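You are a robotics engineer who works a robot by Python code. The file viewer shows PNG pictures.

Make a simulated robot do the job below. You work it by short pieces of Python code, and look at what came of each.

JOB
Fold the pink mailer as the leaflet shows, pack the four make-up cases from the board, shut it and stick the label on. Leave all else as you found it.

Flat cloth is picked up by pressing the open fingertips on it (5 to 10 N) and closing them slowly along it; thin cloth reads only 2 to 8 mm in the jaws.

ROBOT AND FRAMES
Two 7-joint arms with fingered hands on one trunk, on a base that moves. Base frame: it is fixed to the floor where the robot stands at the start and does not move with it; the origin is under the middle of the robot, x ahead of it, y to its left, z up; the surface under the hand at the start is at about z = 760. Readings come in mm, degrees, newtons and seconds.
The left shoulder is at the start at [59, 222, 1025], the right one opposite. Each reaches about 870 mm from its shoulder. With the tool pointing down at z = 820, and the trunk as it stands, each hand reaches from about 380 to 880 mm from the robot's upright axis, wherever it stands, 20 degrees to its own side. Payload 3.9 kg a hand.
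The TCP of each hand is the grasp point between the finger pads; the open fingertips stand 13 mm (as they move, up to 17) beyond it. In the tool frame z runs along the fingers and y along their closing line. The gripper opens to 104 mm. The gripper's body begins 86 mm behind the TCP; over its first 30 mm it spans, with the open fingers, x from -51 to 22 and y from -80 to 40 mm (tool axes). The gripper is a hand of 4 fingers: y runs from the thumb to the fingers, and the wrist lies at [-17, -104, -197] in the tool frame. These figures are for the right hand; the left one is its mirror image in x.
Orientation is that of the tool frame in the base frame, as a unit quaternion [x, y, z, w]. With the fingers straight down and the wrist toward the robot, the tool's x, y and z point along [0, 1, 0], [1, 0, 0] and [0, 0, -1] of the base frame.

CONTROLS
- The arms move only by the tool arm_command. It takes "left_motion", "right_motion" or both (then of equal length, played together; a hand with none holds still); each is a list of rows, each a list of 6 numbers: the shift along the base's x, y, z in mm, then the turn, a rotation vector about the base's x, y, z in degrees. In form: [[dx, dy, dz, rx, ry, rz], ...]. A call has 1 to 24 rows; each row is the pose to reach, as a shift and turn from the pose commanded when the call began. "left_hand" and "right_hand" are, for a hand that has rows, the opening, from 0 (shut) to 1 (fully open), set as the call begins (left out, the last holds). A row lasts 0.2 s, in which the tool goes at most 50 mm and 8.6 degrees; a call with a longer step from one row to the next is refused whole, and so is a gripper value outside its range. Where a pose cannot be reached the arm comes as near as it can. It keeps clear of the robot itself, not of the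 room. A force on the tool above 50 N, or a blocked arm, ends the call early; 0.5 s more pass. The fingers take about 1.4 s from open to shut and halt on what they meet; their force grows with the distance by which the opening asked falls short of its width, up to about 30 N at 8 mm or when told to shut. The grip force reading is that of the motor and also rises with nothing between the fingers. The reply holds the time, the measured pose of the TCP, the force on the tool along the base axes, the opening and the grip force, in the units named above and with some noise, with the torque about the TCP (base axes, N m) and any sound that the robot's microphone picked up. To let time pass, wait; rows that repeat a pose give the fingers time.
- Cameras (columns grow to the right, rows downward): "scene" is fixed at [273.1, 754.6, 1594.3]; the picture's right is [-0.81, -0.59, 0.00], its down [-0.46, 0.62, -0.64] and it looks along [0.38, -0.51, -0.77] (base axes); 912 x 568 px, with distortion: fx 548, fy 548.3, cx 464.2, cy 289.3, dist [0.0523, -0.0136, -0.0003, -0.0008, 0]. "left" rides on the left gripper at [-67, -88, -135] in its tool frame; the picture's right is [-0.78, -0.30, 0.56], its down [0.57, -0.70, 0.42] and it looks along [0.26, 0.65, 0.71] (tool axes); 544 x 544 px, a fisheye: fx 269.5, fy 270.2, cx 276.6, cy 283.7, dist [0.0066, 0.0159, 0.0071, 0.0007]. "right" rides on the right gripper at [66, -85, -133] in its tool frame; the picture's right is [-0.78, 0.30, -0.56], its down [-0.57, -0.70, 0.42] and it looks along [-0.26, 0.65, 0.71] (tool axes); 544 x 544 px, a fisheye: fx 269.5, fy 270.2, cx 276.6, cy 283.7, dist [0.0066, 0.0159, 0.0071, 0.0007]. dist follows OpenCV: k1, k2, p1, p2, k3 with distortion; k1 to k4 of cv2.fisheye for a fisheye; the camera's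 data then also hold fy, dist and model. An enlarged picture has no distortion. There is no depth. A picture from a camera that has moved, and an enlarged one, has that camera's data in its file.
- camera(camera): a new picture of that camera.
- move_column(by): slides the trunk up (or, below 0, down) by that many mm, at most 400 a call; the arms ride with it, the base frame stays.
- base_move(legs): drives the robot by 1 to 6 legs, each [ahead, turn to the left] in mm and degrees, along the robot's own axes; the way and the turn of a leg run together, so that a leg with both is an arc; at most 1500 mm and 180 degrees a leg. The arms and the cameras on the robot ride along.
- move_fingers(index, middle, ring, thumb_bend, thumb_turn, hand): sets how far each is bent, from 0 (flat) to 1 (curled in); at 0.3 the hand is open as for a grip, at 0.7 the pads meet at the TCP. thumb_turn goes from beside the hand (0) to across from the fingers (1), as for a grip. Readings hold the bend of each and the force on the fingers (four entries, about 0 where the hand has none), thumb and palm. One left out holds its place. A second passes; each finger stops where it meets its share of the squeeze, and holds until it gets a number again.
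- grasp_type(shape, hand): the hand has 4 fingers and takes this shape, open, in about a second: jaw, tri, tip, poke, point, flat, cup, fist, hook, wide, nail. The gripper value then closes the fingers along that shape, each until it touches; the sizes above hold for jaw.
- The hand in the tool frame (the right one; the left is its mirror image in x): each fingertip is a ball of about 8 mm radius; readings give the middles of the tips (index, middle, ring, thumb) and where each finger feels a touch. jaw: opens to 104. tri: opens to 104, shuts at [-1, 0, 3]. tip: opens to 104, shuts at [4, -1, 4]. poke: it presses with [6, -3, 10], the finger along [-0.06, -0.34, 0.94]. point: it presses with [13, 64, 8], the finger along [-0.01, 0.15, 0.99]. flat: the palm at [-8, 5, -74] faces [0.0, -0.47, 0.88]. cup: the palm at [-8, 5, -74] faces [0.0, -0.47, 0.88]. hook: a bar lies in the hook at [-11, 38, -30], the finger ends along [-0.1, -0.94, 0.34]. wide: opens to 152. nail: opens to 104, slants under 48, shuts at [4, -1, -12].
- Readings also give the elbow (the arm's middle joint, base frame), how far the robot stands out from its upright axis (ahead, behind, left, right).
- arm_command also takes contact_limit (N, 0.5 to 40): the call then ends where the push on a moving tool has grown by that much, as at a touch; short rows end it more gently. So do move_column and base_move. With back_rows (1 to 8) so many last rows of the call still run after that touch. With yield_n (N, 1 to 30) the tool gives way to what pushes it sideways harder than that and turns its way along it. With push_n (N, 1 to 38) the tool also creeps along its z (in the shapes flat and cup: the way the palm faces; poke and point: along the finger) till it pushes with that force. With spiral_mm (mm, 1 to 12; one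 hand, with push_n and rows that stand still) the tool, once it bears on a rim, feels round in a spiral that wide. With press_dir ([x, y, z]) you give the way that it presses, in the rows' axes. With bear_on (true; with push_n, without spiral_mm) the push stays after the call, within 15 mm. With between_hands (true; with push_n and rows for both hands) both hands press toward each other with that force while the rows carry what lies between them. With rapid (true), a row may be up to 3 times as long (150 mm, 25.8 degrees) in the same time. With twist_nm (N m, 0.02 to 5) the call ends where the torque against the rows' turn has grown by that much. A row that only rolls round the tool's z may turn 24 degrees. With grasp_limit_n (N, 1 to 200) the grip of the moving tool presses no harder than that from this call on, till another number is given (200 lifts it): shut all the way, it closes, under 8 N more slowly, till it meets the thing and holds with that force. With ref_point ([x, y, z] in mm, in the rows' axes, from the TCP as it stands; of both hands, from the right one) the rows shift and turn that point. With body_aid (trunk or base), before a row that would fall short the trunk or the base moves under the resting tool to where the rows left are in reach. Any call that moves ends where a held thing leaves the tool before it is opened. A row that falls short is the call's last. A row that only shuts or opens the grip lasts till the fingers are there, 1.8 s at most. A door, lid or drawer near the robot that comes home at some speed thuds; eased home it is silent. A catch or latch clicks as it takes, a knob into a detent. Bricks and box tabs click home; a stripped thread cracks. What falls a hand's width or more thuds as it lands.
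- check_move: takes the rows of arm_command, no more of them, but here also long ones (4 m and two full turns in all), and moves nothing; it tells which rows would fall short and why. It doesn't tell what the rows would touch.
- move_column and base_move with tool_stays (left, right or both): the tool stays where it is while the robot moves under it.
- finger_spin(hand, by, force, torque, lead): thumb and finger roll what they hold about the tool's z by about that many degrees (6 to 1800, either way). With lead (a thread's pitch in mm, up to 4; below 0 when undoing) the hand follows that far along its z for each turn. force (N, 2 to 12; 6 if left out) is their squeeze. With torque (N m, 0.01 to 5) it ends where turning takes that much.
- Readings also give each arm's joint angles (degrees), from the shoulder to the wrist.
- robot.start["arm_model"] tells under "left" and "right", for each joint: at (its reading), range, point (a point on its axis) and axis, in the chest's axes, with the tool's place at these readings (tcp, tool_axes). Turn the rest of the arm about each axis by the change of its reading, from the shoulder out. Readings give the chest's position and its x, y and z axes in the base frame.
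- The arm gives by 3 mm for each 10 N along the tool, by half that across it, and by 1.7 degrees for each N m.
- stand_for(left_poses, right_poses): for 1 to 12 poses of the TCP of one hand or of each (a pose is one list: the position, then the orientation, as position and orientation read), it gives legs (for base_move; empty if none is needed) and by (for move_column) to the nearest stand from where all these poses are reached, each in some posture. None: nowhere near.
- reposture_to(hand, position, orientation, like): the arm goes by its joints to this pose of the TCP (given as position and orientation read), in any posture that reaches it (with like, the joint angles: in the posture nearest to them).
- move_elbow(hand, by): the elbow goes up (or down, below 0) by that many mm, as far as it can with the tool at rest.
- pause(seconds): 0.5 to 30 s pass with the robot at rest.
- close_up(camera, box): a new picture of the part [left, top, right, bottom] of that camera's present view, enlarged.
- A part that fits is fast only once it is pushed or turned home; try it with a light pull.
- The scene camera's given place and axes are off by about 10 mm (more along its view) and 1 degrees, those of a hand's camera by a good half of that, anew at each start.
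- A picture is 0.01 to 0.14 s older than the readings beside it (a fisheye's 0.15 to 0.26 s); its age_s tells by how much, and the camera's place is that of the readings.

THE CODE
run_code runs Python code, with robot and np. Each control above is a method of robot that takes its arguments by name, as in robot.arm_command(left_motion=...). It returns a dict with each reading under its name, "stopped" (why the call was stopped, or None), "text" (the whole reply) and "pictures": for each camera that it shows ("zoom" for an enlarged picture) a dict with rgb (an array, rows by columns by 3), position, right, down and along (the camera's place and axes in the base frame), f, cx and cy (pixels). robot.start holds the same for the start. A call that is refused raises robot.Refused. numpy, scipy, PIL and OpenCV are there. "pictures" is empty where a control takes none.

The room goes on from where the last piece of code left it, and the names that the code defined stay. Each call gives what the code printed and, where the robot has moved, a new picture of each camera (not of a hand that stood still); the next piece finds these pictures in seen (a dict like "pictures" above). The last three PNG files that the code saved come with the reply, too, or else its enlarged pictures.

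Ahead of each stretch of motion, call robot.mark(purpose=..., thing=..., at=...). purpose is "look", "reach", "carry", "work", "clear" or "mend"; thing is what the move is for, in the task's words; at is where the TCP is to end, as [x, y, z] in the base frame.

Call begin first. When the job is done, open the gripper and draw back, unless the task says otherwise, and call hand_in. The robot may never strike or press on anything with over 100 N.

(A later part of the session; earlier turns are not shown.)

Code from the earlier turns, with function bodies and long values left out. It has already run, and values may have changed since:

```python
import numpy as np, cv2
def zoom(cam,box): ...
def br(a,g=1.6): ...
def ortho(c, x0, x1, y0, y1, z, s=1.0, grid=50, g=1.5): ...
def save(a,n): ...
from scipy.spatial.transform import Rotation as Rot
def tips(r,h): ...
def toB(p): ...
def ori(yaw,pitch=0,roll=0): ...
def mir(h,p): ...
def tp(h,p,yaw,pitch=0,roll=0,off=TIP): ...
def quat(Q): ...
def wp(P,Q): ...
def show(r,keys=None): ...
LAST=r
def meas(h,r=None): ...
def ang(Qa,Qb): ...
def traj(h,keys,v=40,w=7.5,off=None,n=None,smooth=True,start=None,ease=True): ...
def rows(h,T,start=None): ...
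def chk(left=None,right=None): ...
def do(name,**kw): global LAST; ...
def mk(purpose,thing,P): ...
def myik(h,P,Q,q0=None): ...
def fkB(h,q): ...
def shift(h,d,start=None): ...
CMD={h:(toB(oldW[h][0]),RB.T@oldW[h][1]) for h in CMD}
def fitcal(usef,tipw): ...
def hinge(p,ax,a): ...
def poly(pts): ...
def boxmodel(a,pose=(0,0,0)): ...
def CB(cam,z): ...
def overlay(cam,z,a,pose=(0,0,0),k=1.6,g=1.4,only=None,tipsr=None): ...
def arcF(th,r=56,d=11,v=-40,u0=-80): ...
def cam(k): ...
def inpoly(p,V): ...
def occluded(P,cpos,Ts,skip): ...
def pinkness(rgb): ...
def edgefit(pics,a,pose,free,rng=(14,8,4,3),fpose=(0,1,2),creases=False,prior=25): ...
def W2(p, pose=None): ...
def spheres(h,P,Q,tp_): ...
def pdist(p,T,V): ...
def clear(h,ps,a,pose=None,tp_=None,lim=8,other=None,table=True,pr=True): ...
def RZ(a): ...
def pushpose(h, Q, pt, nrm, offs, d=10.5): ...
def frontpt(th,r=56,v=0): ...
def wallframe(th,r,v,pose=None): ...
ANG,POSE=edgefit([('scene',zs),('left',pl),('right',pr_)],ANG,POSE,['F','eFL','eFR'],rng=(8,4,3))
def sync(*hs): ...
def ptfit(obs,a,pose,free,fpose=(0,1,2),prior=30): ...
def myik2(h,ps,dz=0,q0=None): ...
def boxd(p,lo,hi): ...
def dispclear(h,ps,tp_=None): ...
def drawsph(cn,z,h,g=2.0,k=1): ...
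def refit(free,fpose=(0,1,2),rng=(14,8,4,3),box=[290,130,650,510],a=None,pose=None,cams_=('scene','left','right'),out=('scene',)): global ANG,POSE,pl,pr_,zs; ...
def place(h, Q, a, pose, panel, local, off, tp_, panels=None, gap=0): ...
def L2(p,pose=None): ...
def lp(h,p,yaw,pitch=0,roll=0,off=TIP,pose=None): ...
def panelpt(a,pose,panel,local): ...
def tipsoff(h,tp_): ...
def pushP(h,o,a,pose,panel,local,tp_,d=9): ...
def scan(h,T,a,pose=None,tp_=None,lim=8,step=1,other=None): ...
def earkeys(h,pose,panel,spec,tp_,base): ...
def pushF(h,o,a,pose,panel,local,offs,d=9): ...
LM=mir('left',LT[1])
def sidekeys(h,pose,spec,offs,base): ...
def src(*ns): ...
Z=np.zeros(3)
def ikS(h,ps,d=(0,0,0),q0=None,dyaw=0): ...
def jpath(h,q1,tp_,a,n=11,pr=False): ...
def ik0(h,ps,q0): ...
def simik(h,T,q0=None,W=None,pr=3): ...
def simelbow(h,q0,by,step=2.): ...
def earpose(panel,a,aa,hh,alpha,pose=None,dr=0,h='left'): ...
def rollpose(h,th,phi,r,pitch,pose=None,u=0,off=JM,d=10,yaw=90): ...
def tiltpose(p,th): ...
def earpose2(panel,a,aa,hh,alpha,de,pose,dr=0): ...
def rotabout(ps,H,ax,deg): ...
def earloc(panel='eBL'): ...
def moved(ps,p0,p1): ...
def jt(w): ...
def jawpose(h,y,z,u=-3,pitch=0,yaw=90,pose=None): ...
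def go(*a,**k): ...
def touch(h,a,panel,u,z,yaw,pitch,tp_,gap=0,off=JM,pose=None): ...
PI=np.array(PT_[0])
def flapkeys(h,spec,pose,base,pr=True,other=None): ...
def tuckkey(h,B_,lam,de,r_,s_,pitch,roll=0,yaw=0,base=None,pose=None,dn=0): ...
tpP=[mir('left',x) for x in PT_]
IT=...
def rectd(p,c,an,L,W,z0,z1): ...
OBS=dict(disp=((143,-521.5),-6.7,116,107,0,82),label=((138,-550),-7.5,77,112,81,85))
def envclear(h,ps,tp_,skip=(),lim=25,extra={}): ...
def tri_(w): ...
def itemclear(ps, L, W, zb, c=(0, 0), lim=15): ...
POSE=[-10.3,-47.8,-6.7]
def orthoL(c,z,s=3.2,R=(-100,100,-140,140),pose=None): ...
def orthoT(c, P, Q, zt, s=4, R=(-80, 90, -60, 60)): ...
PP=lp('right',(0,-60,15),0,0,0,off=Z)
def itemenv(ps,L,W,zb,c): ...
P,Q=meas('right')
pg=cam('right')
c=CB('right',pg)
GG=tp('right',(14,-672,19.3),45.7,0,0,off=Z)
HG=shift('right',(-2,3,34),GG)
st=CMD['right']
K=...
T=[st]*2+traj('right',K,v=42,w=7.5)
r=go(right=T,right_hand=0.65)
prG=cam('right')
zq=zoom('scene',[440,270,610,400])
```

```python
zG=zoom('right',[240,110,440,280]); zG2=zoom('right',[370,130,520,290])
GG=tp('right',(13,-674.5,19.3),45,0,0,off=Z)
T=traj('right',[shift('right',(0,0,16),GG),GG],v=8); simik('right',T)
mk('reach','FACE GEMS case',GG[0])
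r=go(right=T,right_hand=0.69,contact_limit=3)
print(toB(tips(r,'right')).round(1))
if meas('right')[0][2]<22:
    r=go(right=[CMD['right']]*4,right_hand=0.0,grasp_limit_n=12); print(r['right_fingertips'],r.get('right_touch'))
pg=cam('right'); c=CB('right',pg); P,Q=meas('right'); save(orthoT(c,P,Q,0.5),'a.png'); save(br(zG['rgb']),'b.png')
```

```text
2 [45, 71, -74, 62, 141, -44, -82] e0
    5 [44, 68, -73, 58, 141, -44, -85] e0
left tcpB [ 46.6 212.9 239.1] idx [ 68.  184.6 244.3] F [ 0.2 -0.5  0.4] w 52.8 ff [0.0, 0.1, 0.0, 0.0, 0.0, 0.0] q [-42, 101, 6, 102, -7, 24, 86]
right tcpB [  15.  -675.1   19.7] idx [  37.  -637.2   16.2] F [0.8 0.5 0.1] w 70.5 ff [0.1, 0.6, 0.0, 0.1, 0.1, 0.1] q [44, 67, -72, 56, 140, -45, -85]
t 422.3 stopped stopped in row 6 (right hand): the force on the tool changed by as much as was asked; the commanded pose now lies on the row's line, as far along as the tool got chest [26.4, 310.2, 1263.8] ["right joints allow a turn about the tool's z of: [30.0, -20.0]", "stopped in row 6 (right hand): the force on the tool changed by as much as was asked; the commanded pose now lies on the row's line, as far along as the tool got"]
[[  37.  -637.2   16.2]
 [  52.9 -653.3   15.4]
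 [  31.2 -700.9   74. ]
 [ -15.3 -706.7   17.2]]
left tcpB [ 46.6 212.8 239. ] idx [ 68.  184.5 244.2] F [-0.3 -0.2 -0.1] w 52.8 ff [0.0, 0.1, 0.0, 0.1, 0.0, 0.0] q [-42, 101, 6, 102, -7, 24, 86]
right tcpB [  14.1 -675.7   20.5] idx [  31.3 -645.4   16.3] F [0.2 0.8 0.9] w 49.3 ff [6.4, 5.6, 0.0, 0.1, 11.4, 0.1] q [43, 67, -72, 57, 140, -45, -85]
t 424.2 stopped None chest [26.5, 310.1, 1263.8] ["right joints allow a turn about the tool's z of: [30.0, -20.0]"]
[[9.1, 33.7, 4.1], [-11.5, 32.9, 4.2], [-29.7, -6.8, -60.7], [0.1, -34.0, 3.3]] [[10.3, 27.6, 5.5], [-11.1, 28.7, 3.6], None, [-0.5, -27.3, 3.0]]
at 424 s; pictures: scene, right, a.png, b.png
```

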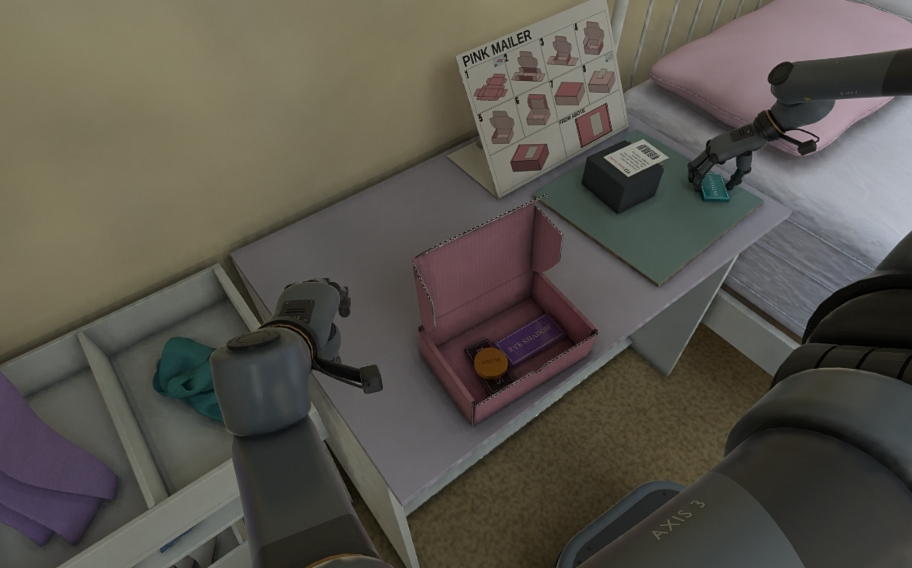

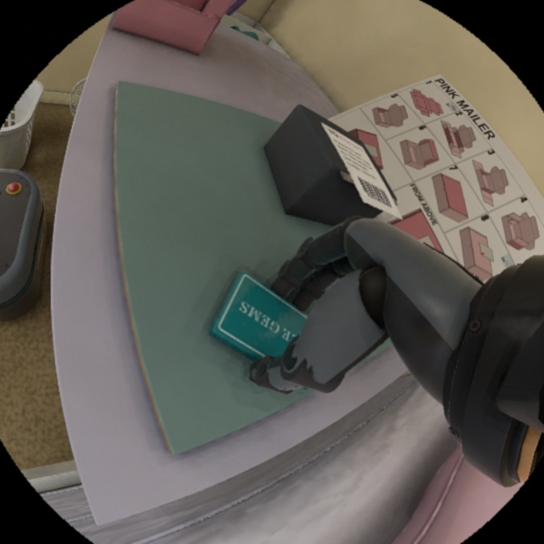

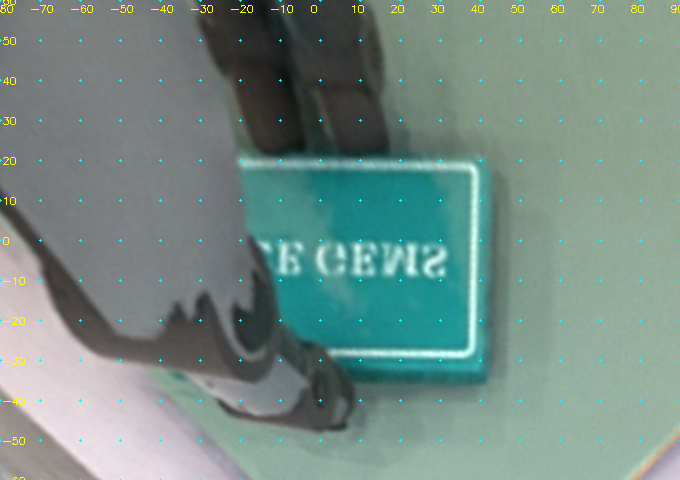

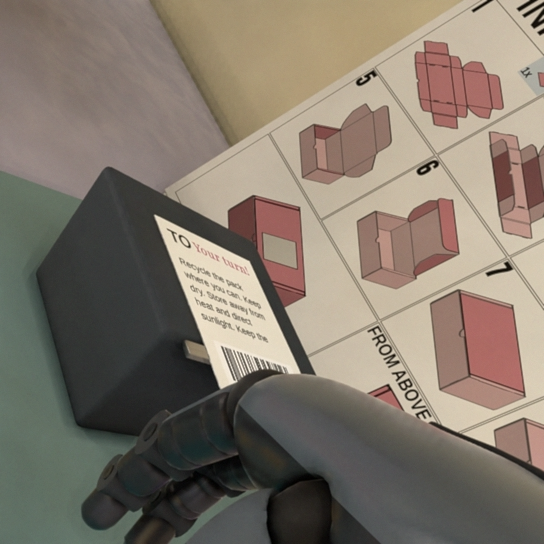

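```python
zG3=zoom('right',[300,110,420,230]); save(br(zG3['rgb']),'a.png'); prG2=cam('right')
IT.pop('gems',None)
PG=lp('right',(-2,-53,29),0,0,0,off=Z)
K=[shift('right',(-3,4,38)),tp('right',(-25,-520,108),52,0,0,off=Z),tp('right',(-55,-380,124),48,0,0,off=Z),lp('right',(-50,-190,128),24,0,0,off=Z),lp('right',(-24,-58,116),2,0,0,off=Z),lp('right',(-4,-53,80),0,0,0,off=Z),shift('right',(0,0,8),PG)]
T=traj('right',K,v=36,w=6.5); print(len(T))
scan('right',T,ANG,tp_=tri_(0.5),lim=12); print([envclear('right',ps,tri_(0.5),lim=25) for ps in T[:9]]); print([itemclear(ps,83,53,14,(1,-1))[0] for ps in T[-11:]]); simik('right',T,pr=3)
mk('carry','FACE GEMS case',PG[0])
r=go(right=T); print(r['right_fingertips'],r.get('right_touch'))
if not r['stopped'] and r['right_finger forces'][4]>6:
    r=go(right=traj('right',[shift('right',(0,0,-5),PG)],v=3,ease=False),contact_limit=2.5)
zq=zoom('scene',[440,270,610,400]); save(br(zq['rgb']),'b.png')
```

```text
22
['', '', '', '', '', '', '', '', '']
[99, 88, 63, 44, 38, 36, 33, 34, 24, 22, 21]
    2 [48, 81, -77, 80, 138, -39, -75] e0
    5 [57, 88, -88, 108, 120, -25, -52] e0
    8 [61, 87, -98, 125, 65, -16, 6] e0
    11 [41, 77, -81, 132, 24, -35, 50] e0
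    14 [36, 55, -80, 132, 7, -67, 73] e0
    17 [41, 24, -81, 113, 5, -89, 87] e0
    20 [40, 14, -83, 92, 4, -83, 94] e0
    21 [40, 14, -84, 90, 3, -80, 95] e0
left tcpB [ 46.8 213.  239. ] idx [ 68.2 184.7 244.2] F [-0.3  0.2 -0.2] w 52.8 ff [0.1, 0.1, 0.0, 0.1, 0.1, 0.0] q [-43, 101, 7, 102, -7, 24, 86]
right tcpB [ -19.7 -102.    36.1] idx [ 14.9 -97.   32. ] F [-0.1 -0.1 -1.1] w 48.6 ff [5.8, 5.4, 0.0, 0.0, 11.2, 0.0] q [40, 14, -84, 90, 3, -80, 96]
t 429.0 stopped None chest [26.7, 310.4, 1263.8] ["right joints allow a turn about the tool's z of: [50.0, -90.0]"]
[[9.1, 33.7, 4.1], [-11.5, 32.9, 4.2], [-29.9, -4.5, -64.4], [0.0, -33.2, 3.1]] [[9.6, 27.1, 3.8], [-10.9, 28.0, 3.6], None, [0.2, -28.6, 4.1]]
left tcpB [ 46.6 213.  239.1] idx [ 67.9 184.7 244.3] F [ 0.4  0.  -0.5] w 52.8 ff [0.0, 0.1, 0.0, 0.0, 0.0, 0.1] q [-43, 101, 6, 102, -7, 24, 86]
right tcpB [ -19.5 -100.5   25.7] idx [ 15.  -95.4  21.6] F [-0.5 -0.6  0.7] w 48.6 ff [6.0, 5.6, 0.1, 0.0, 11.4, 0.0] q [40, 14, -85, 88, 2, -79, 96]
t 430.8 stopped stopped in row 5 (right hand): the force on the tool changed by as much as was asked; the commanded pose now lies on the row's line, as far along as the tool got chest [26.4, 310.3, 1263.8] ["right joints allow a turn about the tool's z of: [50.0, -100.0]", "stopped in row 5 (right hand): the force on the tool changed by as much as was asked; the commanded pose now lies on the row's line, as far along as the tool got"]
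at 431 s; pictures: scene, right, a.png, b.png
```

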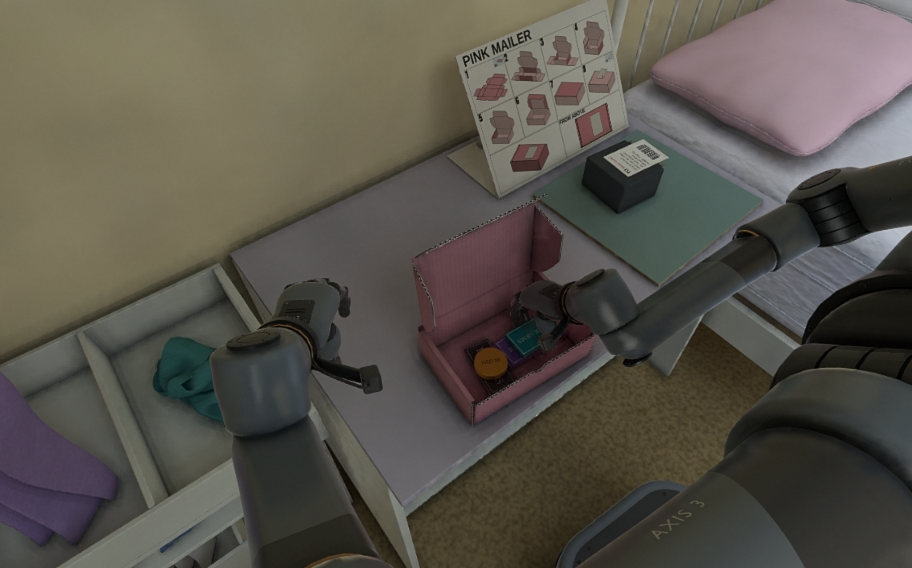

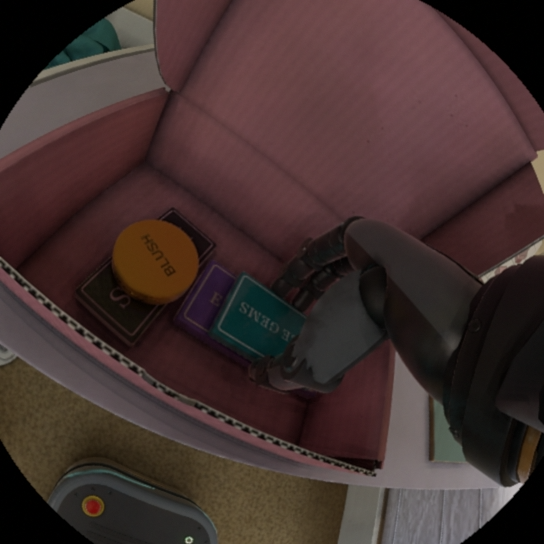

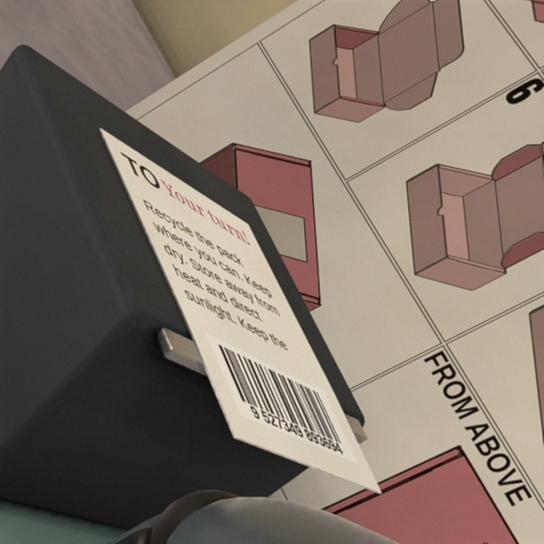

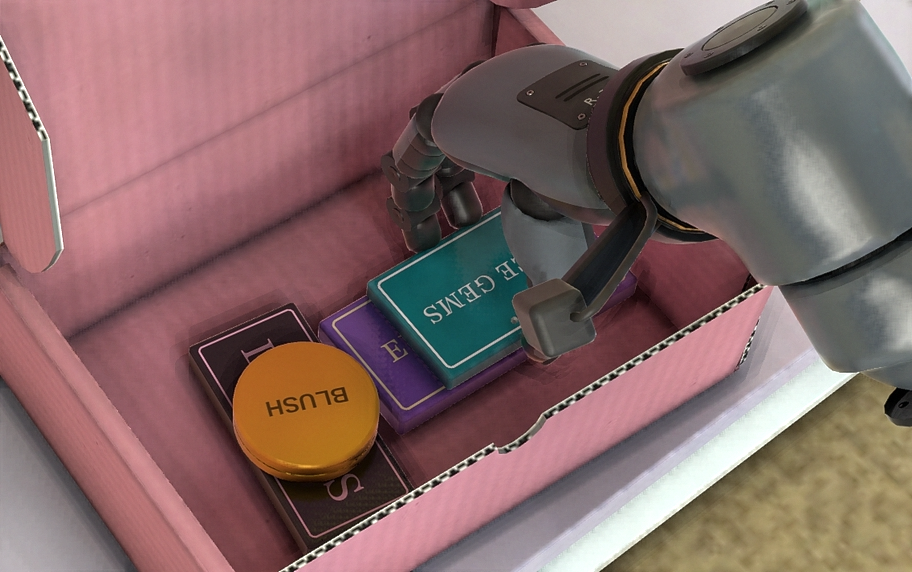

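```python
ANG.update(T=44,lid=2,B=83.7)
tR=tri_(0.64); IXR=np.array(tR[0])
for yw,pi,ro in((92,-25,0),(85,-20,0),(90,-10,0),(75,-25,0)):
    ps=lp('right',(99,-100,48),yw,pi,ro,off=IXR); o=clear('right',ps,ANG,tp_=tR,lim=10,pr=False)
    print(yw,pi,L2(ps[0]),myik2('right',ps,q0=[50,50,-76,80,110,-50,-70]),[(v[0],k[1],round(v[1])) for k,v in o.items()],envclear('right',ps,tR,lim=60))
def closekeys(spec,s_,r0=52,pose=None,pr=True,other=None,base=None):
    pose=pose or POSE; K=[];S=[]; th0=None
    for B_,lam,de,yw,pi,gap in spec:
        a=dict(base or ANG); a.update(B=B_,lid=lam,T=de); th=B_-90+lam+de
        if th0 is None: th0=(th,pi)
        r_=r0-9.4*np.radians(th-th0[0]+(pi-th0[1])*np.cos(np.radians(yw)))
        M,Ts=boxmodel(a,pose); X=(Ts['T']@np.array([309+r_,s_,-3-9.2-gap,1.]))[:3]
        ps=tp('left',X,yw+pose[2],pi,0,off=PI); K.append(ps); S.append(a)
        tipp=L2((Ts['T']@np.array([376,s_,-3,1.]))[:3],pose)
        if pr:
            o=clear('left',ps,a,pose,tp_=tpP,lim=9,other=other,pr=False)
            print('lam',lam,'T',de,'r%.0f'%r_,'fing',L2(X,pose).round(),'tucktip',tipp[[0,2]].round(),[(v[0],k[1],round(v[1])) for k,v in o.items()])
    return K,S
SPC=[(83.7,2,44,-30,2,10),(83.7,2,44,-30,2,0),(85,9,58,-30,0,0),(86,15,70,-30,-2,0),(86.5,22,78,-30,-5,0),(86,32,78,-30,-9,0),(85,45,80,-30,-14,0),(85,56,92,-30,-19,0),(85,64,104,-30,-23,0),(85,70,108,-30,-26,0),(85,76,105,-30,-28,0)]
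KC,SC=closekeys(SPC,-40)
print(L2(CMD['left'][0]))
```

```text
92 -25 [ 110.5 -138.3   34.8] [37, 15, -32, 57, 95, -64, -85] e0 m38 [('ipip', 'lid', -1), ('ipip', 'dR', -1), ('imp', 'B', 3), ('imp', 'lid', -2), ('imp', 'eBR', 7), ('imp', 'dR', -1), ('idip', 'B', -1), ('idip', 'lid', -1), ('idip', 'eBR', 7), ('idip', 'dR', 2), ('itip', 'B', 4), ('th10', 'table', 8)] 
85 -20 [ 105.7 -140.4   38.2] [34, 23, -41, 72, 91, -53, -69] e0 m46 [('ipip', 'lid', -6), ('ipip', 'dR', -5), ('imp', 'B', 2), ('imp', 'lid', -3), ('imp', 'eBR', 9), ('imp', 'dR', -2), ('idip', 'B', -1), ('idip', 'lid', -1), ('idip', 'eBR', 9), ('idip', 'dR', 3), ('itip', 'B', 4)] 
90 -10 [ 109.2 -140.8   45.3] [42, 25, -51, 71, 89, -54, -61] e0 m48 [('imp', 'lid', -2), ('imcp', 'dR', 1), ('ipip', 'lid', -5), ('ipp', 'dR', -5), ('imp', 'B', 4), ('idip', 'B', -1), ('idip', 'lid', -1), ('idip', 'dR', 6), ('itip', 'B', 4)] 
75 -25 [  98.8 -140.    34.8] [27, 26, -42, 80, 90, -41, -63] e0 m49 [('ipip', 'lid', -6), ('ipip', 'dR', -6), ('ipip', 'B', 9), ('imp', 'B', 0), ('imp', 'lid', -6), ('imp', 'eBR', 6), ('imp', 'dR', -5), ('imp', 'mR', 10), ('imp', 'iR', 10), ('idip', 'B', -2), ('idip', 'lid', -2), ('idip', 'eBR', 7), ('idip', 'dR', 1), ('itip', 'B', 4), ('th10', 'table', 8)] 
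lam 2 T 44 r52 fing [ 83. -40. 281.] tucktip [ 59. 281.] []
lam 2 T 44 r52 fing [ 76. -40. 275.] tucktip [ 59. 281.] [('idp', 'T', 6), ('itip', 'T', 2)]
lam 9 T 58 r49 fing [ 38. -40. 261.] tucktip [ 18. 262.] [('itip', 'T', 2)]
lam 15 T 70 r46 fing [ 12. -40. 244.] tucktip [-10. 238.] [('itip', 'T', 2)]
lam 22 T 78 r44 fing [-10. -40. 227.] tucktip [-32. 215.] [('itip', 'T', 2)]
lam 32 T 78 r43 fing [-32. -40. 210.] tucktip [-53. 194.] [('itip', 'T', 2)]
lam 45 T 80 r41 fing [-55. -40. 181.] tucktip [-73. 161.] [('itip', 'T', 2)]
lam 56 T 92 r38 fing [-67. -40. 147.] tucktip [-77. 119.] [('itip', 'T', 2)]
lam 64 T 104 r35 fing [-68. -40. 122.] tucktip [-69.  89.] [('itip', 'T', 2)]
lam 70 T 108 r34 fing [-70. -40. 106.] tucktip [-65.  72.] [('itip', 'T', 2)]
lam 76 T 105 r34 fing [-75. -40.  90.] tucktip [-68.  57.] [('itip', 'T', 2)]
[ 25.4 264.7 245. ]
at 431 s; pictures: none, as the robot has not moved
```

```python
def closekeys(spec,s_,r0=54,pose=None,pr=True,other=None,base=None,th0=(39.7,2)):
    pose=pose or POSE; K=[];S=[]
    for B_,lam,de,yw,pi,gap in spec:
        a=dict(base or ANG); a.update(B=B_,lid=lam,T=de); th=B_-90+lam+de
        r_=r0-9.4*np.radians(th-th0[0]+(pi-th0[1])*np.cos(np.radians(yw)))
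        M,Ts=boxmodel(a,pose); X=(Ts['T']@np.array([309+r_,s_,-11.3-gap,1.]))[:3]
        ps=tp('left',X,yw+pose[2],pi,0,off=PI); K.append(ps); S.append(a)
        tipp=L2((Ts['T']@np.array([376,s_,-3,1.]))[:3],pose)
        if pr:
            o=clear('left',ps,a,pose,tp_=tpP,lim=9,other=other,pr=False)
            print('lam',lam,'T',de,'r%.0f'%r_,'fing',L2(X,pose).round(),'tucktip',tipp[[0,2]].round(),[(v[0],k[1],round(v[1])) for k,v in o.items()])
    return K,S
tR=tri_(0.45); IXR=np.array(tR[0])
STOP0=lp('right',(106,-103,42),92,-22,0,off=IXR)
print(clear('right',STOP0,ANG,tp_=tR,lim=14))
SPC=[(83.7,2,44,-35,2,14),(83.7,2,44,-35,2,0),(85,9,58,-35,0,0),(86,15,70,-35,-2,0),(86.5,22,78,-35,-5,0),(86,32,78,-35,-8,0),(85,45,80,-35,-12,0),(85,56,92,-35,-16,0),(85,64,102,-35,-19,0),(85,70,105,-35,-21,0),(85,77,102,-35,-23,0)]
KC,SC=closekeys(SPC,-35,other=spheres('right',*STOP0,tR))
KL=[lp('left',(75,150,305),-34,-8,0,off=PI),lp('left',(88,20,318),-35,0,0,off=PI),KC[0]]
TL=traj('left',KL,v=30,w=6,off=PI); print(len(TL)); scan('left',TL,ANG,tp_=tpP,lim=14)
TC=traj('left',KC[1:],v=12,off=PI,start=KC[0]); print(len(TC)); qs=simik('left',TL+TC,pr=3); chk(TL); chk(TL[-1:]+TC)
st=CMD['right']
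K=[shift('right',(0,0,22)),lp('right',(-7,-55,82),0,0,0,off=Z),lp('right',(-30,-75,114),10,0,0,off=Z),lp('right',(-25,-175,116),42,-5,0,off=Z),lp('right',(50,-225,85),72,-14,0,off=Z),lp('right',(112,-185,45),90,-21,0,off=Z),STOP0]
TR=[st]*2+traj('right',K,v=36,w=7.5); print(len(TR)); scan('right',TR,ANG,tp_=tri_(0.65),lim=12); simik('right',TR); chk(right=TR)
```

```text
ipip-lid:2 ipip-dR:3 imp-lid:5 imp-dR:6 imp-B:6 idip-B:7 idip-lid:8 idip-dR:10 imp-eBR:11
{('ip', 'lid'): ('ipip', np.float64(2.452335950913332)), ('ip', 'dR'): ('ipip', np.float64(2.8744202589209067)), ('ip', 'B'): ('ipip', np.float64(11.084969197666076)), ('im', 'B'): ('imp', np.float64(5.884453620604429)), ('im', 'lid'): ('imp', np.float64(4.869671205435154)), ('im', 'eBR'): ('imp', np.float64(10.905855828501828)), ('im', 'dR'): ('imp', np.float64(5.779659723797781)), ('id', 'B'): ('idip', np.float64(6.553299094065679)), ('id', 'lid'): ('idip', np.float64(7.536921176010349)), ('id', 'eBR'): ('idip', np.float64(13.13706946248912)), ('id', 'dR'): ('idip', np.float64(10.479311248389585)), ('it', 'B'): ('itip', np.float64(11.179276620465245)), ('th', 'table'): ('th10', np.float64(13.698894597816029))}
lam 2 T 44 r54 fing [ 84. -35. 285.] tucktip [ 59. 281.] []
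lam 2 T 44 r54 fing [ 74. -35. 276.] tucktip [ 59. 281.] [('idp', 'T', 5), ('itip', 'T', 1)]
lam 9 T 58 r51 fing [ 36. -35. 261.] tucktip [ 18. 262.] [('idp', 'T', 9), ('itip', 'T', 1)]
lam 15 T 70 r48 fing [ 10. -35. 244.] tucktip [-10. 238.] [('itip', 'T', 1)]
lam 22 T 78 r46 fing [-11. -35. 226.] tucktip [-32. 215.] [('itip', 'T', 1)]
lam 32 T 78 r44 fing [-34. -35. 208.] tucktip [-53. 194.] [('itip', 'T', 1)]
lam 45 T 80 r43 fing [-56. -35. 180.] tucktip [-73. 161.] [('itip', 'T', 1)]
lam 56 T 92 r39 fing [-67. -35. 146.] tucktip [-77. 119.] [('itip', 'T', 1)]
lam 64 T 102 r37 fing [-69. -35. 121.] tucktip [-71.  90.] [('itip', 'T', 1)]
lam 70 T 105 r36 fing [-71. -35. 105.] tucktip [-69.  73.] [('idp', 'T', 9), ('itip', 'T', 1)]
lam 77 T 102 r35 fing [-76. -35.  87.] tucktip [-71.  54.] [('idp', 'T', 8), ('itip', 'F', 6), ('itip', 'T', 1)]
11
26
    2 [-60, 104, 35, 104, -33, 29, 116] e0
    5 [-58, 114, 41, 107, -50, 30, 144] e0
    8 [-54, 129, 42, 108, -56, 28, 164] e0
    11 [-54, 136, 39, 110, -59, 22, 172] e1
    14 [-44, 137, 25, 118, -58, 14, 172] e4
    17 [-37, 140, 13, 125, -58, 4, 172] e1
    20 [-37, 144, 6, 130, -59, -9, 172] e0
    23 [-42, 147, 2, 133, -59, -23, 168] e0
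    26 [-54, 147, 4, 133, -59, -35, 162] e1
    29 [-66, 147, 10, 128, -61, -45, 160] e36
    32 [-66, 147, 12, 124, -63, -56, 162] e146
    35 [-66, 147, 8, 128, -68, -66, 160] e302
    36 [-66, 137, 7, 144, -73, -62, 152] e427
check: every row is in reach
left fingertips at the last pose, as now bent (base frame): [[566.0, 268.0, 1039.0], [583.0, 280.0, 1039.0], [601.0, 291.0, 1043.0], [535.0, 330.0, 1044.0]]
check: every row is in reach
left fingertips at the last pose, as now bent (base frame): [[418.0, 321.0, 829.0], [436.0, 333.0, 829.0], [452.0, 346.0, 832.0], [390.0, 380.0, 804.0]]
19
6 mpip-dR:11 mmp-dR:12
7 mmp-dR:-3 mpip-dR:-2 mdip-dR:-1
8 mmp-dR:8 mdip-dR:8 mpip-dR:8
17 idip-B:6 idip-lid:7 idip-eBR:7 idip-dR:8 imp-B:8
18 ipip-lid:2 ipip-dR:2 imp-lid:4 idip-B:5 idip-lid:6
    2 [40, 14, -84, 91, 3, -81, 95] e0
    5 [41, 28, -82, 114, 6, -82, 84] e0
    8 [41, 51, -83, 125, 7, -56, 68] e0
    11 [46, 65, -88, 120, 16, -22, 49] e0
    14 [70, 55, -115, 93, 28, 18, 39] e0
    17 [69, 27, -124, 52, 29, 47, 45] e0
    18 [69, 24, -124, 50, 29, 47, 45] e0
check: every row is in reach
right fingertips at the last pose, as now bent (base frame): [[576.0, 172.0, 805.0], [596.0, 165.0, 805.0], [594.0, 101.0, 854.0], [566.0, 111.0, 781.0]]
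at 431 s; pictures: scene
```

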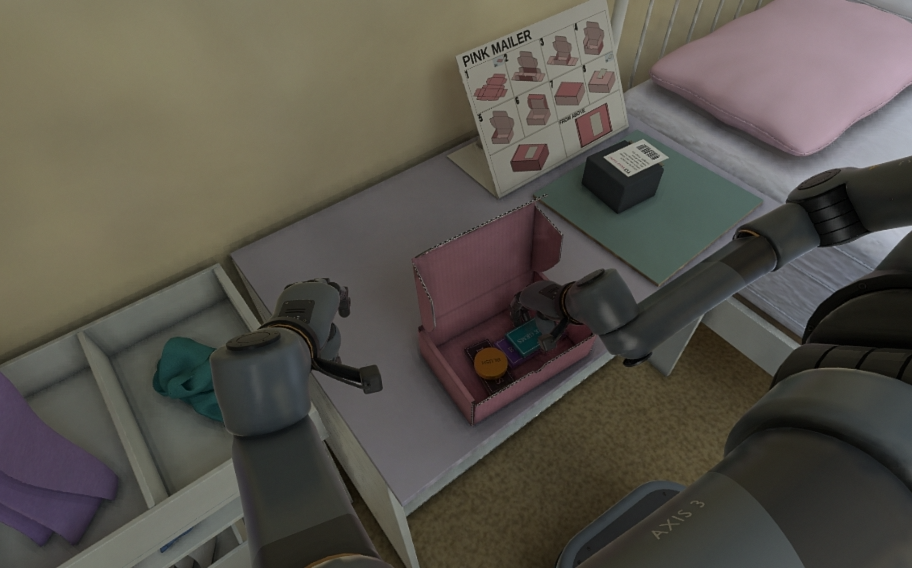

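```python
print(toB(LAST['left_elbow']),toB(LAST['right_elbow']))
for by in(-150,-220):
    q0=simelbow('left',LAST['left_joint angles'],by); print(by,q0.round())
    simik('left',TL+TC,q0=q0,pr=6)
K=[shift('right',(0,0,22)),lp('right',(-8,-55,82),2,0,0,off=Z),lp('right',(-42,-75,114),24,0,0,off=Z),lp('right',(-52,-165,118),58,0,0,off=Z),lp('right',(0,-235,100),84,0,0,off=Z),lp('right',(100,-205,56),92,-12,0,off=Z),STOP0]
TR=[st]*2+traj('right',K,v=36,w=7.8); print(len(TR)); scan('right',TR,ANG,tp_=tri_(0.65),lim=12); simik('right',TR,pr=2); print([envclear('right',ps,tri_(0.65),lim=40) for ps in TR[-9:]])
```

```text
[-376.6  339.6  552.3] [-243.1 -426.9  284.2]
   [(-32, [-34, 94, 4, 99, -25, 28, 99]), (-62, [-29, 87, 5, 97, -40, 32, 109]), (-95, [-26, 80, 8, 95, -52, 38, 117]), (-129, [-22, 73, 11, 94, -63, 44, 122])]
-150 [-20.  68.  14.  94. -69.  48. 124.]
    5 [2, 90, -5, 109, -77, 49, 159] e0
    11 [20, 53, -8, 115, -116, 81, 172] e21
    17 [0, 41, 3, 128, -124, 82, 171] e0
    23 [-22, 38, 6, 135, -125, 65, 161] e0
    29 [-38, 36, 1, 130, -119, 42, 142] e0
    35 [-41, 33, -10, 116, -94, 25, 106] e0
    36 [-41, 32, -10, 114, -92, 25, 102] e0
   [(-32, [-34, 94, 4, 99, -25, 28, 99]), (-62, [-29, 87, 5, 97, -40, 32, 109]), (-95, [-26, 80, 8, 95, -52, 38, 117]), (-129, [-22, 73, 11, 94, -63, 44, 122]), (-160, [-19, 66, 15, 94, -72, 50, 125]), (-192, [-16, 59, 19, 94, -80, 57, 127]), (-223, [-13, 51, 23, 94, -88, 63, 128])]
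-220 [-13.  51.  23.  94. -88.  63. 128.]
    5 [4, 65, 8, 109, -97, 71, 160] e0
    11 [18, 43, -2, 115, -123, 88, 172] e4
    17 [0, 41, 3, 128, -124, 82, 171] e0
    23 [-22, 38, 6, 135, -125, 65, 161] e0
    29 [-38, 36, 1, 130, -119, 42, 142] e0
    35 [-41, 33, -10, 116, -94, 25, 106] e0
    36 [-41, 31, -10, 114, -92, 25, 102] e0
21
19 idip-B:5 idip-lid:6 idip-eBR:6 idip-dR:6 imp-lid:7
20 ipip-lid:2 ipip-dR:2 imp-lid:4 idip-B:5 idip-lid:6
    1 [39, 14, -85, 88, 2, -79, 96] e0
    3 [41, 16, -82, 98, 5, -85, 92] e0
    5 [43, 25, -83, 111, 7, -80, 82] e0
    7 [44, 35, -84, 119, 10, -70, 72] e0
    9 [46, 48, -86, 126, 16, -55, 58] e0
    11 [51, 60, -89, 128, 29, -38, 40] e0
    13 [69, 66, -103, 123, 60, -21, 7] e1
    15 [71, 59, -98, 107, 109, -24, -45] e0
    17 [58, 44, -78, 78, 125, -41, -75] e0
    19 [54, 29, -69, 58, 130, -48, -88] e0
    20 [53, 26, -67, 54, 131, -49, -90] e0
['', '', '', '', '', '', '', '', '']
at 431 s; pictures: none, as the robot has not moved
```

```python
HT=lp('left',(88,-35,303),-35,2,0,off=PI)
for q0 in([20,53,-8,115,64,-81,-8],[0,70,-10,120,50,-60,20],[-15,85,0,120,40,-45,40]):
    q,e,m=ikS('left',HT,q0=q0); print(q.round(),round(e),round(m),jpath('left',q,tpP,ANG,n=21))
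    TC=traj('left',KC,v=12,off=PI,start=HT); simik('left',TC,q0=q,pr=7)
q,e,m=ikS('left',HT,q0=[0,70,-10,120,50,-60,20]); jpath('left',q,tpP,ANG,n=11,pr=True); print(LM)
```

```text
[ 29.  72. -27. 134.  67. -68.  25.] 0 10 (29, 436)
    6 [12, 78, -24, 144, 56, -58, 29] e0
    13 [-19, 77, -19, 144, 31, -43, 31] e59
    20 [-33, 67, -27, 141, 4, -24, 32] e0
    27 [-36, 52, -30, 125, -4, -7, 24] e0
[ 30.  74. -29. 134.  67. -66.  26.] 0 10 (29, 432)
    6 [14, 81, -27, 144, 56, -56, 31] e0
    13 [-18, 80, -20, 144, 30, -41, 35] e58
    20 [-33, 69, -28, 141, 1, -23, 36] e0
    27 [-36, 52, -31, 125, -8, -6, 29] e0
[ 33.  78. -33. 134.  69. -63.  27.] 0 10 (29, 425)
    6 [18, 85, -31, 144, 57, -52, 33] e0
    13 [-14, 88, -24, 144, 26, -36, 43] e55
    20 [-31, 72, -30, 140, -5, -21, 45] e0
    27 [-36, 53, -31, 123, -16, -4, 37] e0
0.0 [133. 162. 284.] 100
0.1 [167. 165. 320.] 100
0.2 [192. 168. 348.] 100
0.3 [212. 166. 366.] 100
0.4 [225. 156. 373.] 100
0.5 [232. 136. 371.] 100
0.6 [233. 103. 364.] 93
0.7 [224.  58. 353.] 69
0.8 [204.   5. 341.] 54
0.9 [170. -51. 331.] 46
1.0 [ 122. -105.  321.] 29
[-11.1 106.9 -19. ]
at 431 s; pictures: none, as the robot has not moved
```

```python
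def closekeys(spec,s_,r0=54,pose=None,pr=True,other=None,base=None,th0=39.7,lim=9):
    pose=pose or POSE; K=[];S=[]
    for B_,lam,de,yw,pi,tilt,gap in spec:   # tilt: lean about the crease direction (neg: wrist toward the robot)
        a=dict(base or ANG); a.update(B=B_,lid=lam,T=de); th=B_-90+lam+de
        r_=r0-9.4*np.radians(th-th0+tilt)
        M,Ts=boxmodel(a,pose); X=(Ts['T']@np.array([309+r_,s_,-11.3-gap,1.]))[:3]
        Q=RZ(pose[2])@Rot.from_euler('y',tilt,degrees=True).as_matrix()@ori(yw,pi,0)
        ps=(X-Q@mir('left',PI),Q); K.append(ps); S.append(a)
        tipp=L2((Ts['T']@np.array([376,s_,-3,1.]))[:3],pose)
        if pr:
            o=clear('left',ps,a,pose,tp_=tpP,lim=lim,other=other,pr=False)
            print('lam',lam,'T',de,'r%.0f'%r_,'fing',L2(X,pose).round(),'tucktip',tipp[[0,2]].round(),[(v[0],k[1],round(v[1])) for k,v in o.items()])
    return K,S
base_=[(83.7,2,44,0,14),(83.7,2,44,0,0),(85,9,58,0,0),(86,15,70,-1,0),(86.5,22,78,-3,0),(86,32,78,-5,0),(85,45,80,-8,0),(85,56,92,-12,0),(85,64,102,-15,0),(85,70,105,-17,0),(85,77,102,-18,0)]
for yw0,yw1,pi in((-65,-55,-12),(-75,-60,-20)):
    SPC=[(B_,lam,de,yw0+(yw1-yw0)*lam/77,pi,ti,g) for B_,lam,de,ti,g in base_]
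    KC,SC=closekeys(SPC,-35,pr=yw0==-65,lim=12)
    HT=(KC[0][0]+[3,0,18],KC[0][1])
    KL=[lp('left',(70,150,305),-45,-14,0,off=PI),HT]
    TL=traj('left',KL,v=30,w=6,off=PI); TC=traj('left',KC,v=12,off=PI,start=HT)
    print('direct'); simik('left',TL+TC,pr=6)
    for q0 in([20,53,-8,115,64,-81,-8],):
        q,e,m=ikS('left',HT,q0=q0); print('repost',q.round(),round(e),round(m),jpath('left',q,tpP,ANG,n=21)); simik('left',TC,q0=q,pr=7)
```

```text
lam 2 T 44 r54 fing [ 84. -35. 285.] tucktip [ 59. 281.] []
lam 2 T 44 r54 fing [ 74. -35. 276.] tucktip [ 59. 281.] [('idp', 'T', 5), ('itip', 'T', 1), ('mdip', 'T', 9), ('th8', 'T', 7)]
lam 9 T 58 r50 fing [ 36. -35. 261.] tucktip [ 18. 262.] [('idp', 'T', 8), ('itip', 'T', 1), ('th7', 'T', 10)]
lam 15 T 70 r47 fing [ 10. -35. 244.] tucktip [-10. 238.] [('idp', 'T', 10), ('itip', 'T', 1)]
lam 22 T 78 r45 fing [-11. -35. 226.] tucktip [-32. 215.] [('idp', 'T', 11), ('itip', 'T', 1)]
lam 32 T 78 r44 fing [-33. -35. 208.] tucktip [-53. 194.] [('idp', 'T', 11), ('itip', 'T', 1)]
lam 45 T 80 r42 fing [-55. -35. 180.] tucktip [-73. 161.] [('idp', 'T', 11), ('itip', 'T', 1)]
lam 56 T 92 r39 fing [-67. -35. 146.] tucktip [-77. 119.] [('idp', 'T', 10), ('itip', 'T', 1)]
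lam 64 T 102 r37 fing [-69. -35. 122.] tucktip [-71.  90.] [('idp', 'T', 9), ('itip', 'T', 1), ('rpip', 'lid', 9), ('rpip', 'T', 8)]
lam 70 T 105 r35 fing [-71. -35. 105.] tucktip [-69.  73.] [('idp', 'T', 8), ('itip', 'T', 1), ('rpip', 'lid', 6), ('rpip', 'T', 5), ('rmp', 'T', 11)]
lam 77 T 102 r35 fing [-76. -35.  87.] tucktip [-71.  54.] [('idp', 'T', 8), ('itip', 'F', 6), ('itip', 'T', 1), ('rpip', 'lid', 5), ('rpip', 'T', 4), ('rmp', 'T', 11)]
direct
    5 [-50, 120, 18, 106, 4, 32, 79] e0
    11 [-62, 139, 32, 104, 18, 31, 70] e0
    17 [-65, 131, 32, 115, 16, 22, 64] e0
    23 [-66, 123, 31, 132, 49, 8, 21] e32
    29 [-66, 133, 25, 138, 115, 22, -45] e10
    35 [-66, 147, 20, 135, 117, 55, -49] e162
    37 [-66, 147, 20, 135, 117, 59, -50] e204
repost [ 20.  61. -12. 118.  92. -66. -28.] 0 26 (26, 565)
    6 [5, 63, -9, 128, 88, -59, -28] e0
    13 [-17, 63, -5, 139, 76, -48, -31] e0
    20 [-31, 56, -11, 140, 63, -33, -41] e0
    26 [-34, 52, -19, 132, 62, -20, -54] e0
direct
    5 [-54, 123, 19, 104, 14, 37, 69] e0
    11 [-66, 147, 30, 96, 34, 46, 52] e7
    17 [-65, 141, 26, 109, 37, 39, 41] e0
    23 [-66, 134, 23, 123, 51, 30, 17] e9
    29 [-66, 145, 15, 131, 88, 41, -23] e26
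    35 [-66, 147, 16, 130, 101, 62, -42] e208
    37 [-66, 147, 13, 137, 100, 63, -46] e309
repost [ 21.  53.  -9. 108. 101. -72. -46.] 0 36 (19, 676)
    6 [7, 55, -6, 119, 99, -66, -47] e0
    13 [-14, 53, -1, 131, 92, -56, -52] e0
    20 [-29, 47, -4, 132, 87, -44, -68] e0
    26 [-33, 39, -8, 125, 91, -38, -88] e0
at 431 s; pictures: none, as the robot has not moved
```

```python
tR=tri_(0.63); IXR=np.array(tR[0])
STOP0=lp('right',(109,-103,44),92,-20,0,off=IXR); clear('right',STOP0,ANG,tp_=tR,lim=12)
K=[shift('right',(0,0,22)),lp('right',(-8,-55,82),2,0,0,off=Z),lp('right',(-42,-75,114),24,0,0,off=Z),lp('right',(-52,-165,118),58,0,0,off=Z),lp('right',(0,-235,100),84,0,0,off=Z),lp('right',(106,-208,56),92,-12,0,off=Z),STOP0]
TR=[st]*2+traj('right',K,v=36,w=7.8); print(len(TR)); scan('right',TR,ANG,tp_=tR,lim=8); simik('right',TR,pr=7)
mk('reach','back wall of the mailer (to steady it)',STOP0[0])
r=go(right=TR,right_hand=0.63)
if not r['stopped']:
    r=do('grasp_type',shape='point',hand='left'); show(r)
refit(['lid','T','dL','dR'],box=[340,130,660,480],rng=(8,4,3),out=('scene','right'))
zq=zoom('scene',[440,270,610,400]); save(br(zq['rgb']),'c.png')
```

```text
ipip-lid:7 ipip-dR:7 imp-lid:8 imp-dR:9 idip-B:10 imp-B:10 idip-lid:10 th10-table:11 idip-dR:12
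21
20 ipip-lid:7 ipip-dR:7
    6 [43, 30, -84, 115, 8, -76, 77] e0
    13 [69, 66, -103, 123, 59, -21, 8] e1
    20 [54, 26, -68, 54, 130, -49, -89] e0
left tcpB [ 46.8 212.7 239.1] idx [ 68.1 184.4 244.3] F [-1.1 -0.2  0.4] w 52.8 ff [0.2, 0.0, 0.1, 0.0, 0.1, 0.0] q [-43, 101, 7, 102, -7, 24, 86]
right tcpB [  92.5 -204.    34.4] idx [  85.7 -163.6   44.7] F [-0.3 -0.6  0.6] w 65.3 ff [0.0, 0.1, 0.0, 0.0, 0.0, 0.0] q [54, 26, -67, 53, 130, -50, -89]
t 436.5 stopped None chest [26.5, 309.8, 1263.4] ["right joints allow a turn about the tool's z of: [60.0, -20.0]"]
left tcpB [ 46.7 213.1 239. ] idx [ 90.3 164.7 257.8] F [ 0.  0. -1.] w 0.0 ff [0.1, 0.1, 0.1, 0.0, 0.0, 0.1] q [-43, 101, 7, 102, -7, 24, 86]
right tcpB [  92.5 -204.2   34.4] idx [  85.7 -163.8   44.7] F [-0.2 -0.6 -0.1] w 65.3 ff [0.1, 0.0, 0.1, 0.0, 0.0, 0.0] q [54, 26, -67, 54, 130, -50, -89]
t 438.1 stopped None chest [26.6, 310.3, 1263.4] []
fit n 579 med 1.19 pose [-11.1 -46.8  -6.4] {'lid': (np.float64(1.1), 0.2), 'T': (np.float64(46.8), 0.4), 'dL': (np.float64(84.6), 0.5), 'dR': (np.float64(82.3), 0.6)}
at 438 s; pictures: scene, right, left, a.png, b.png, c.png
```

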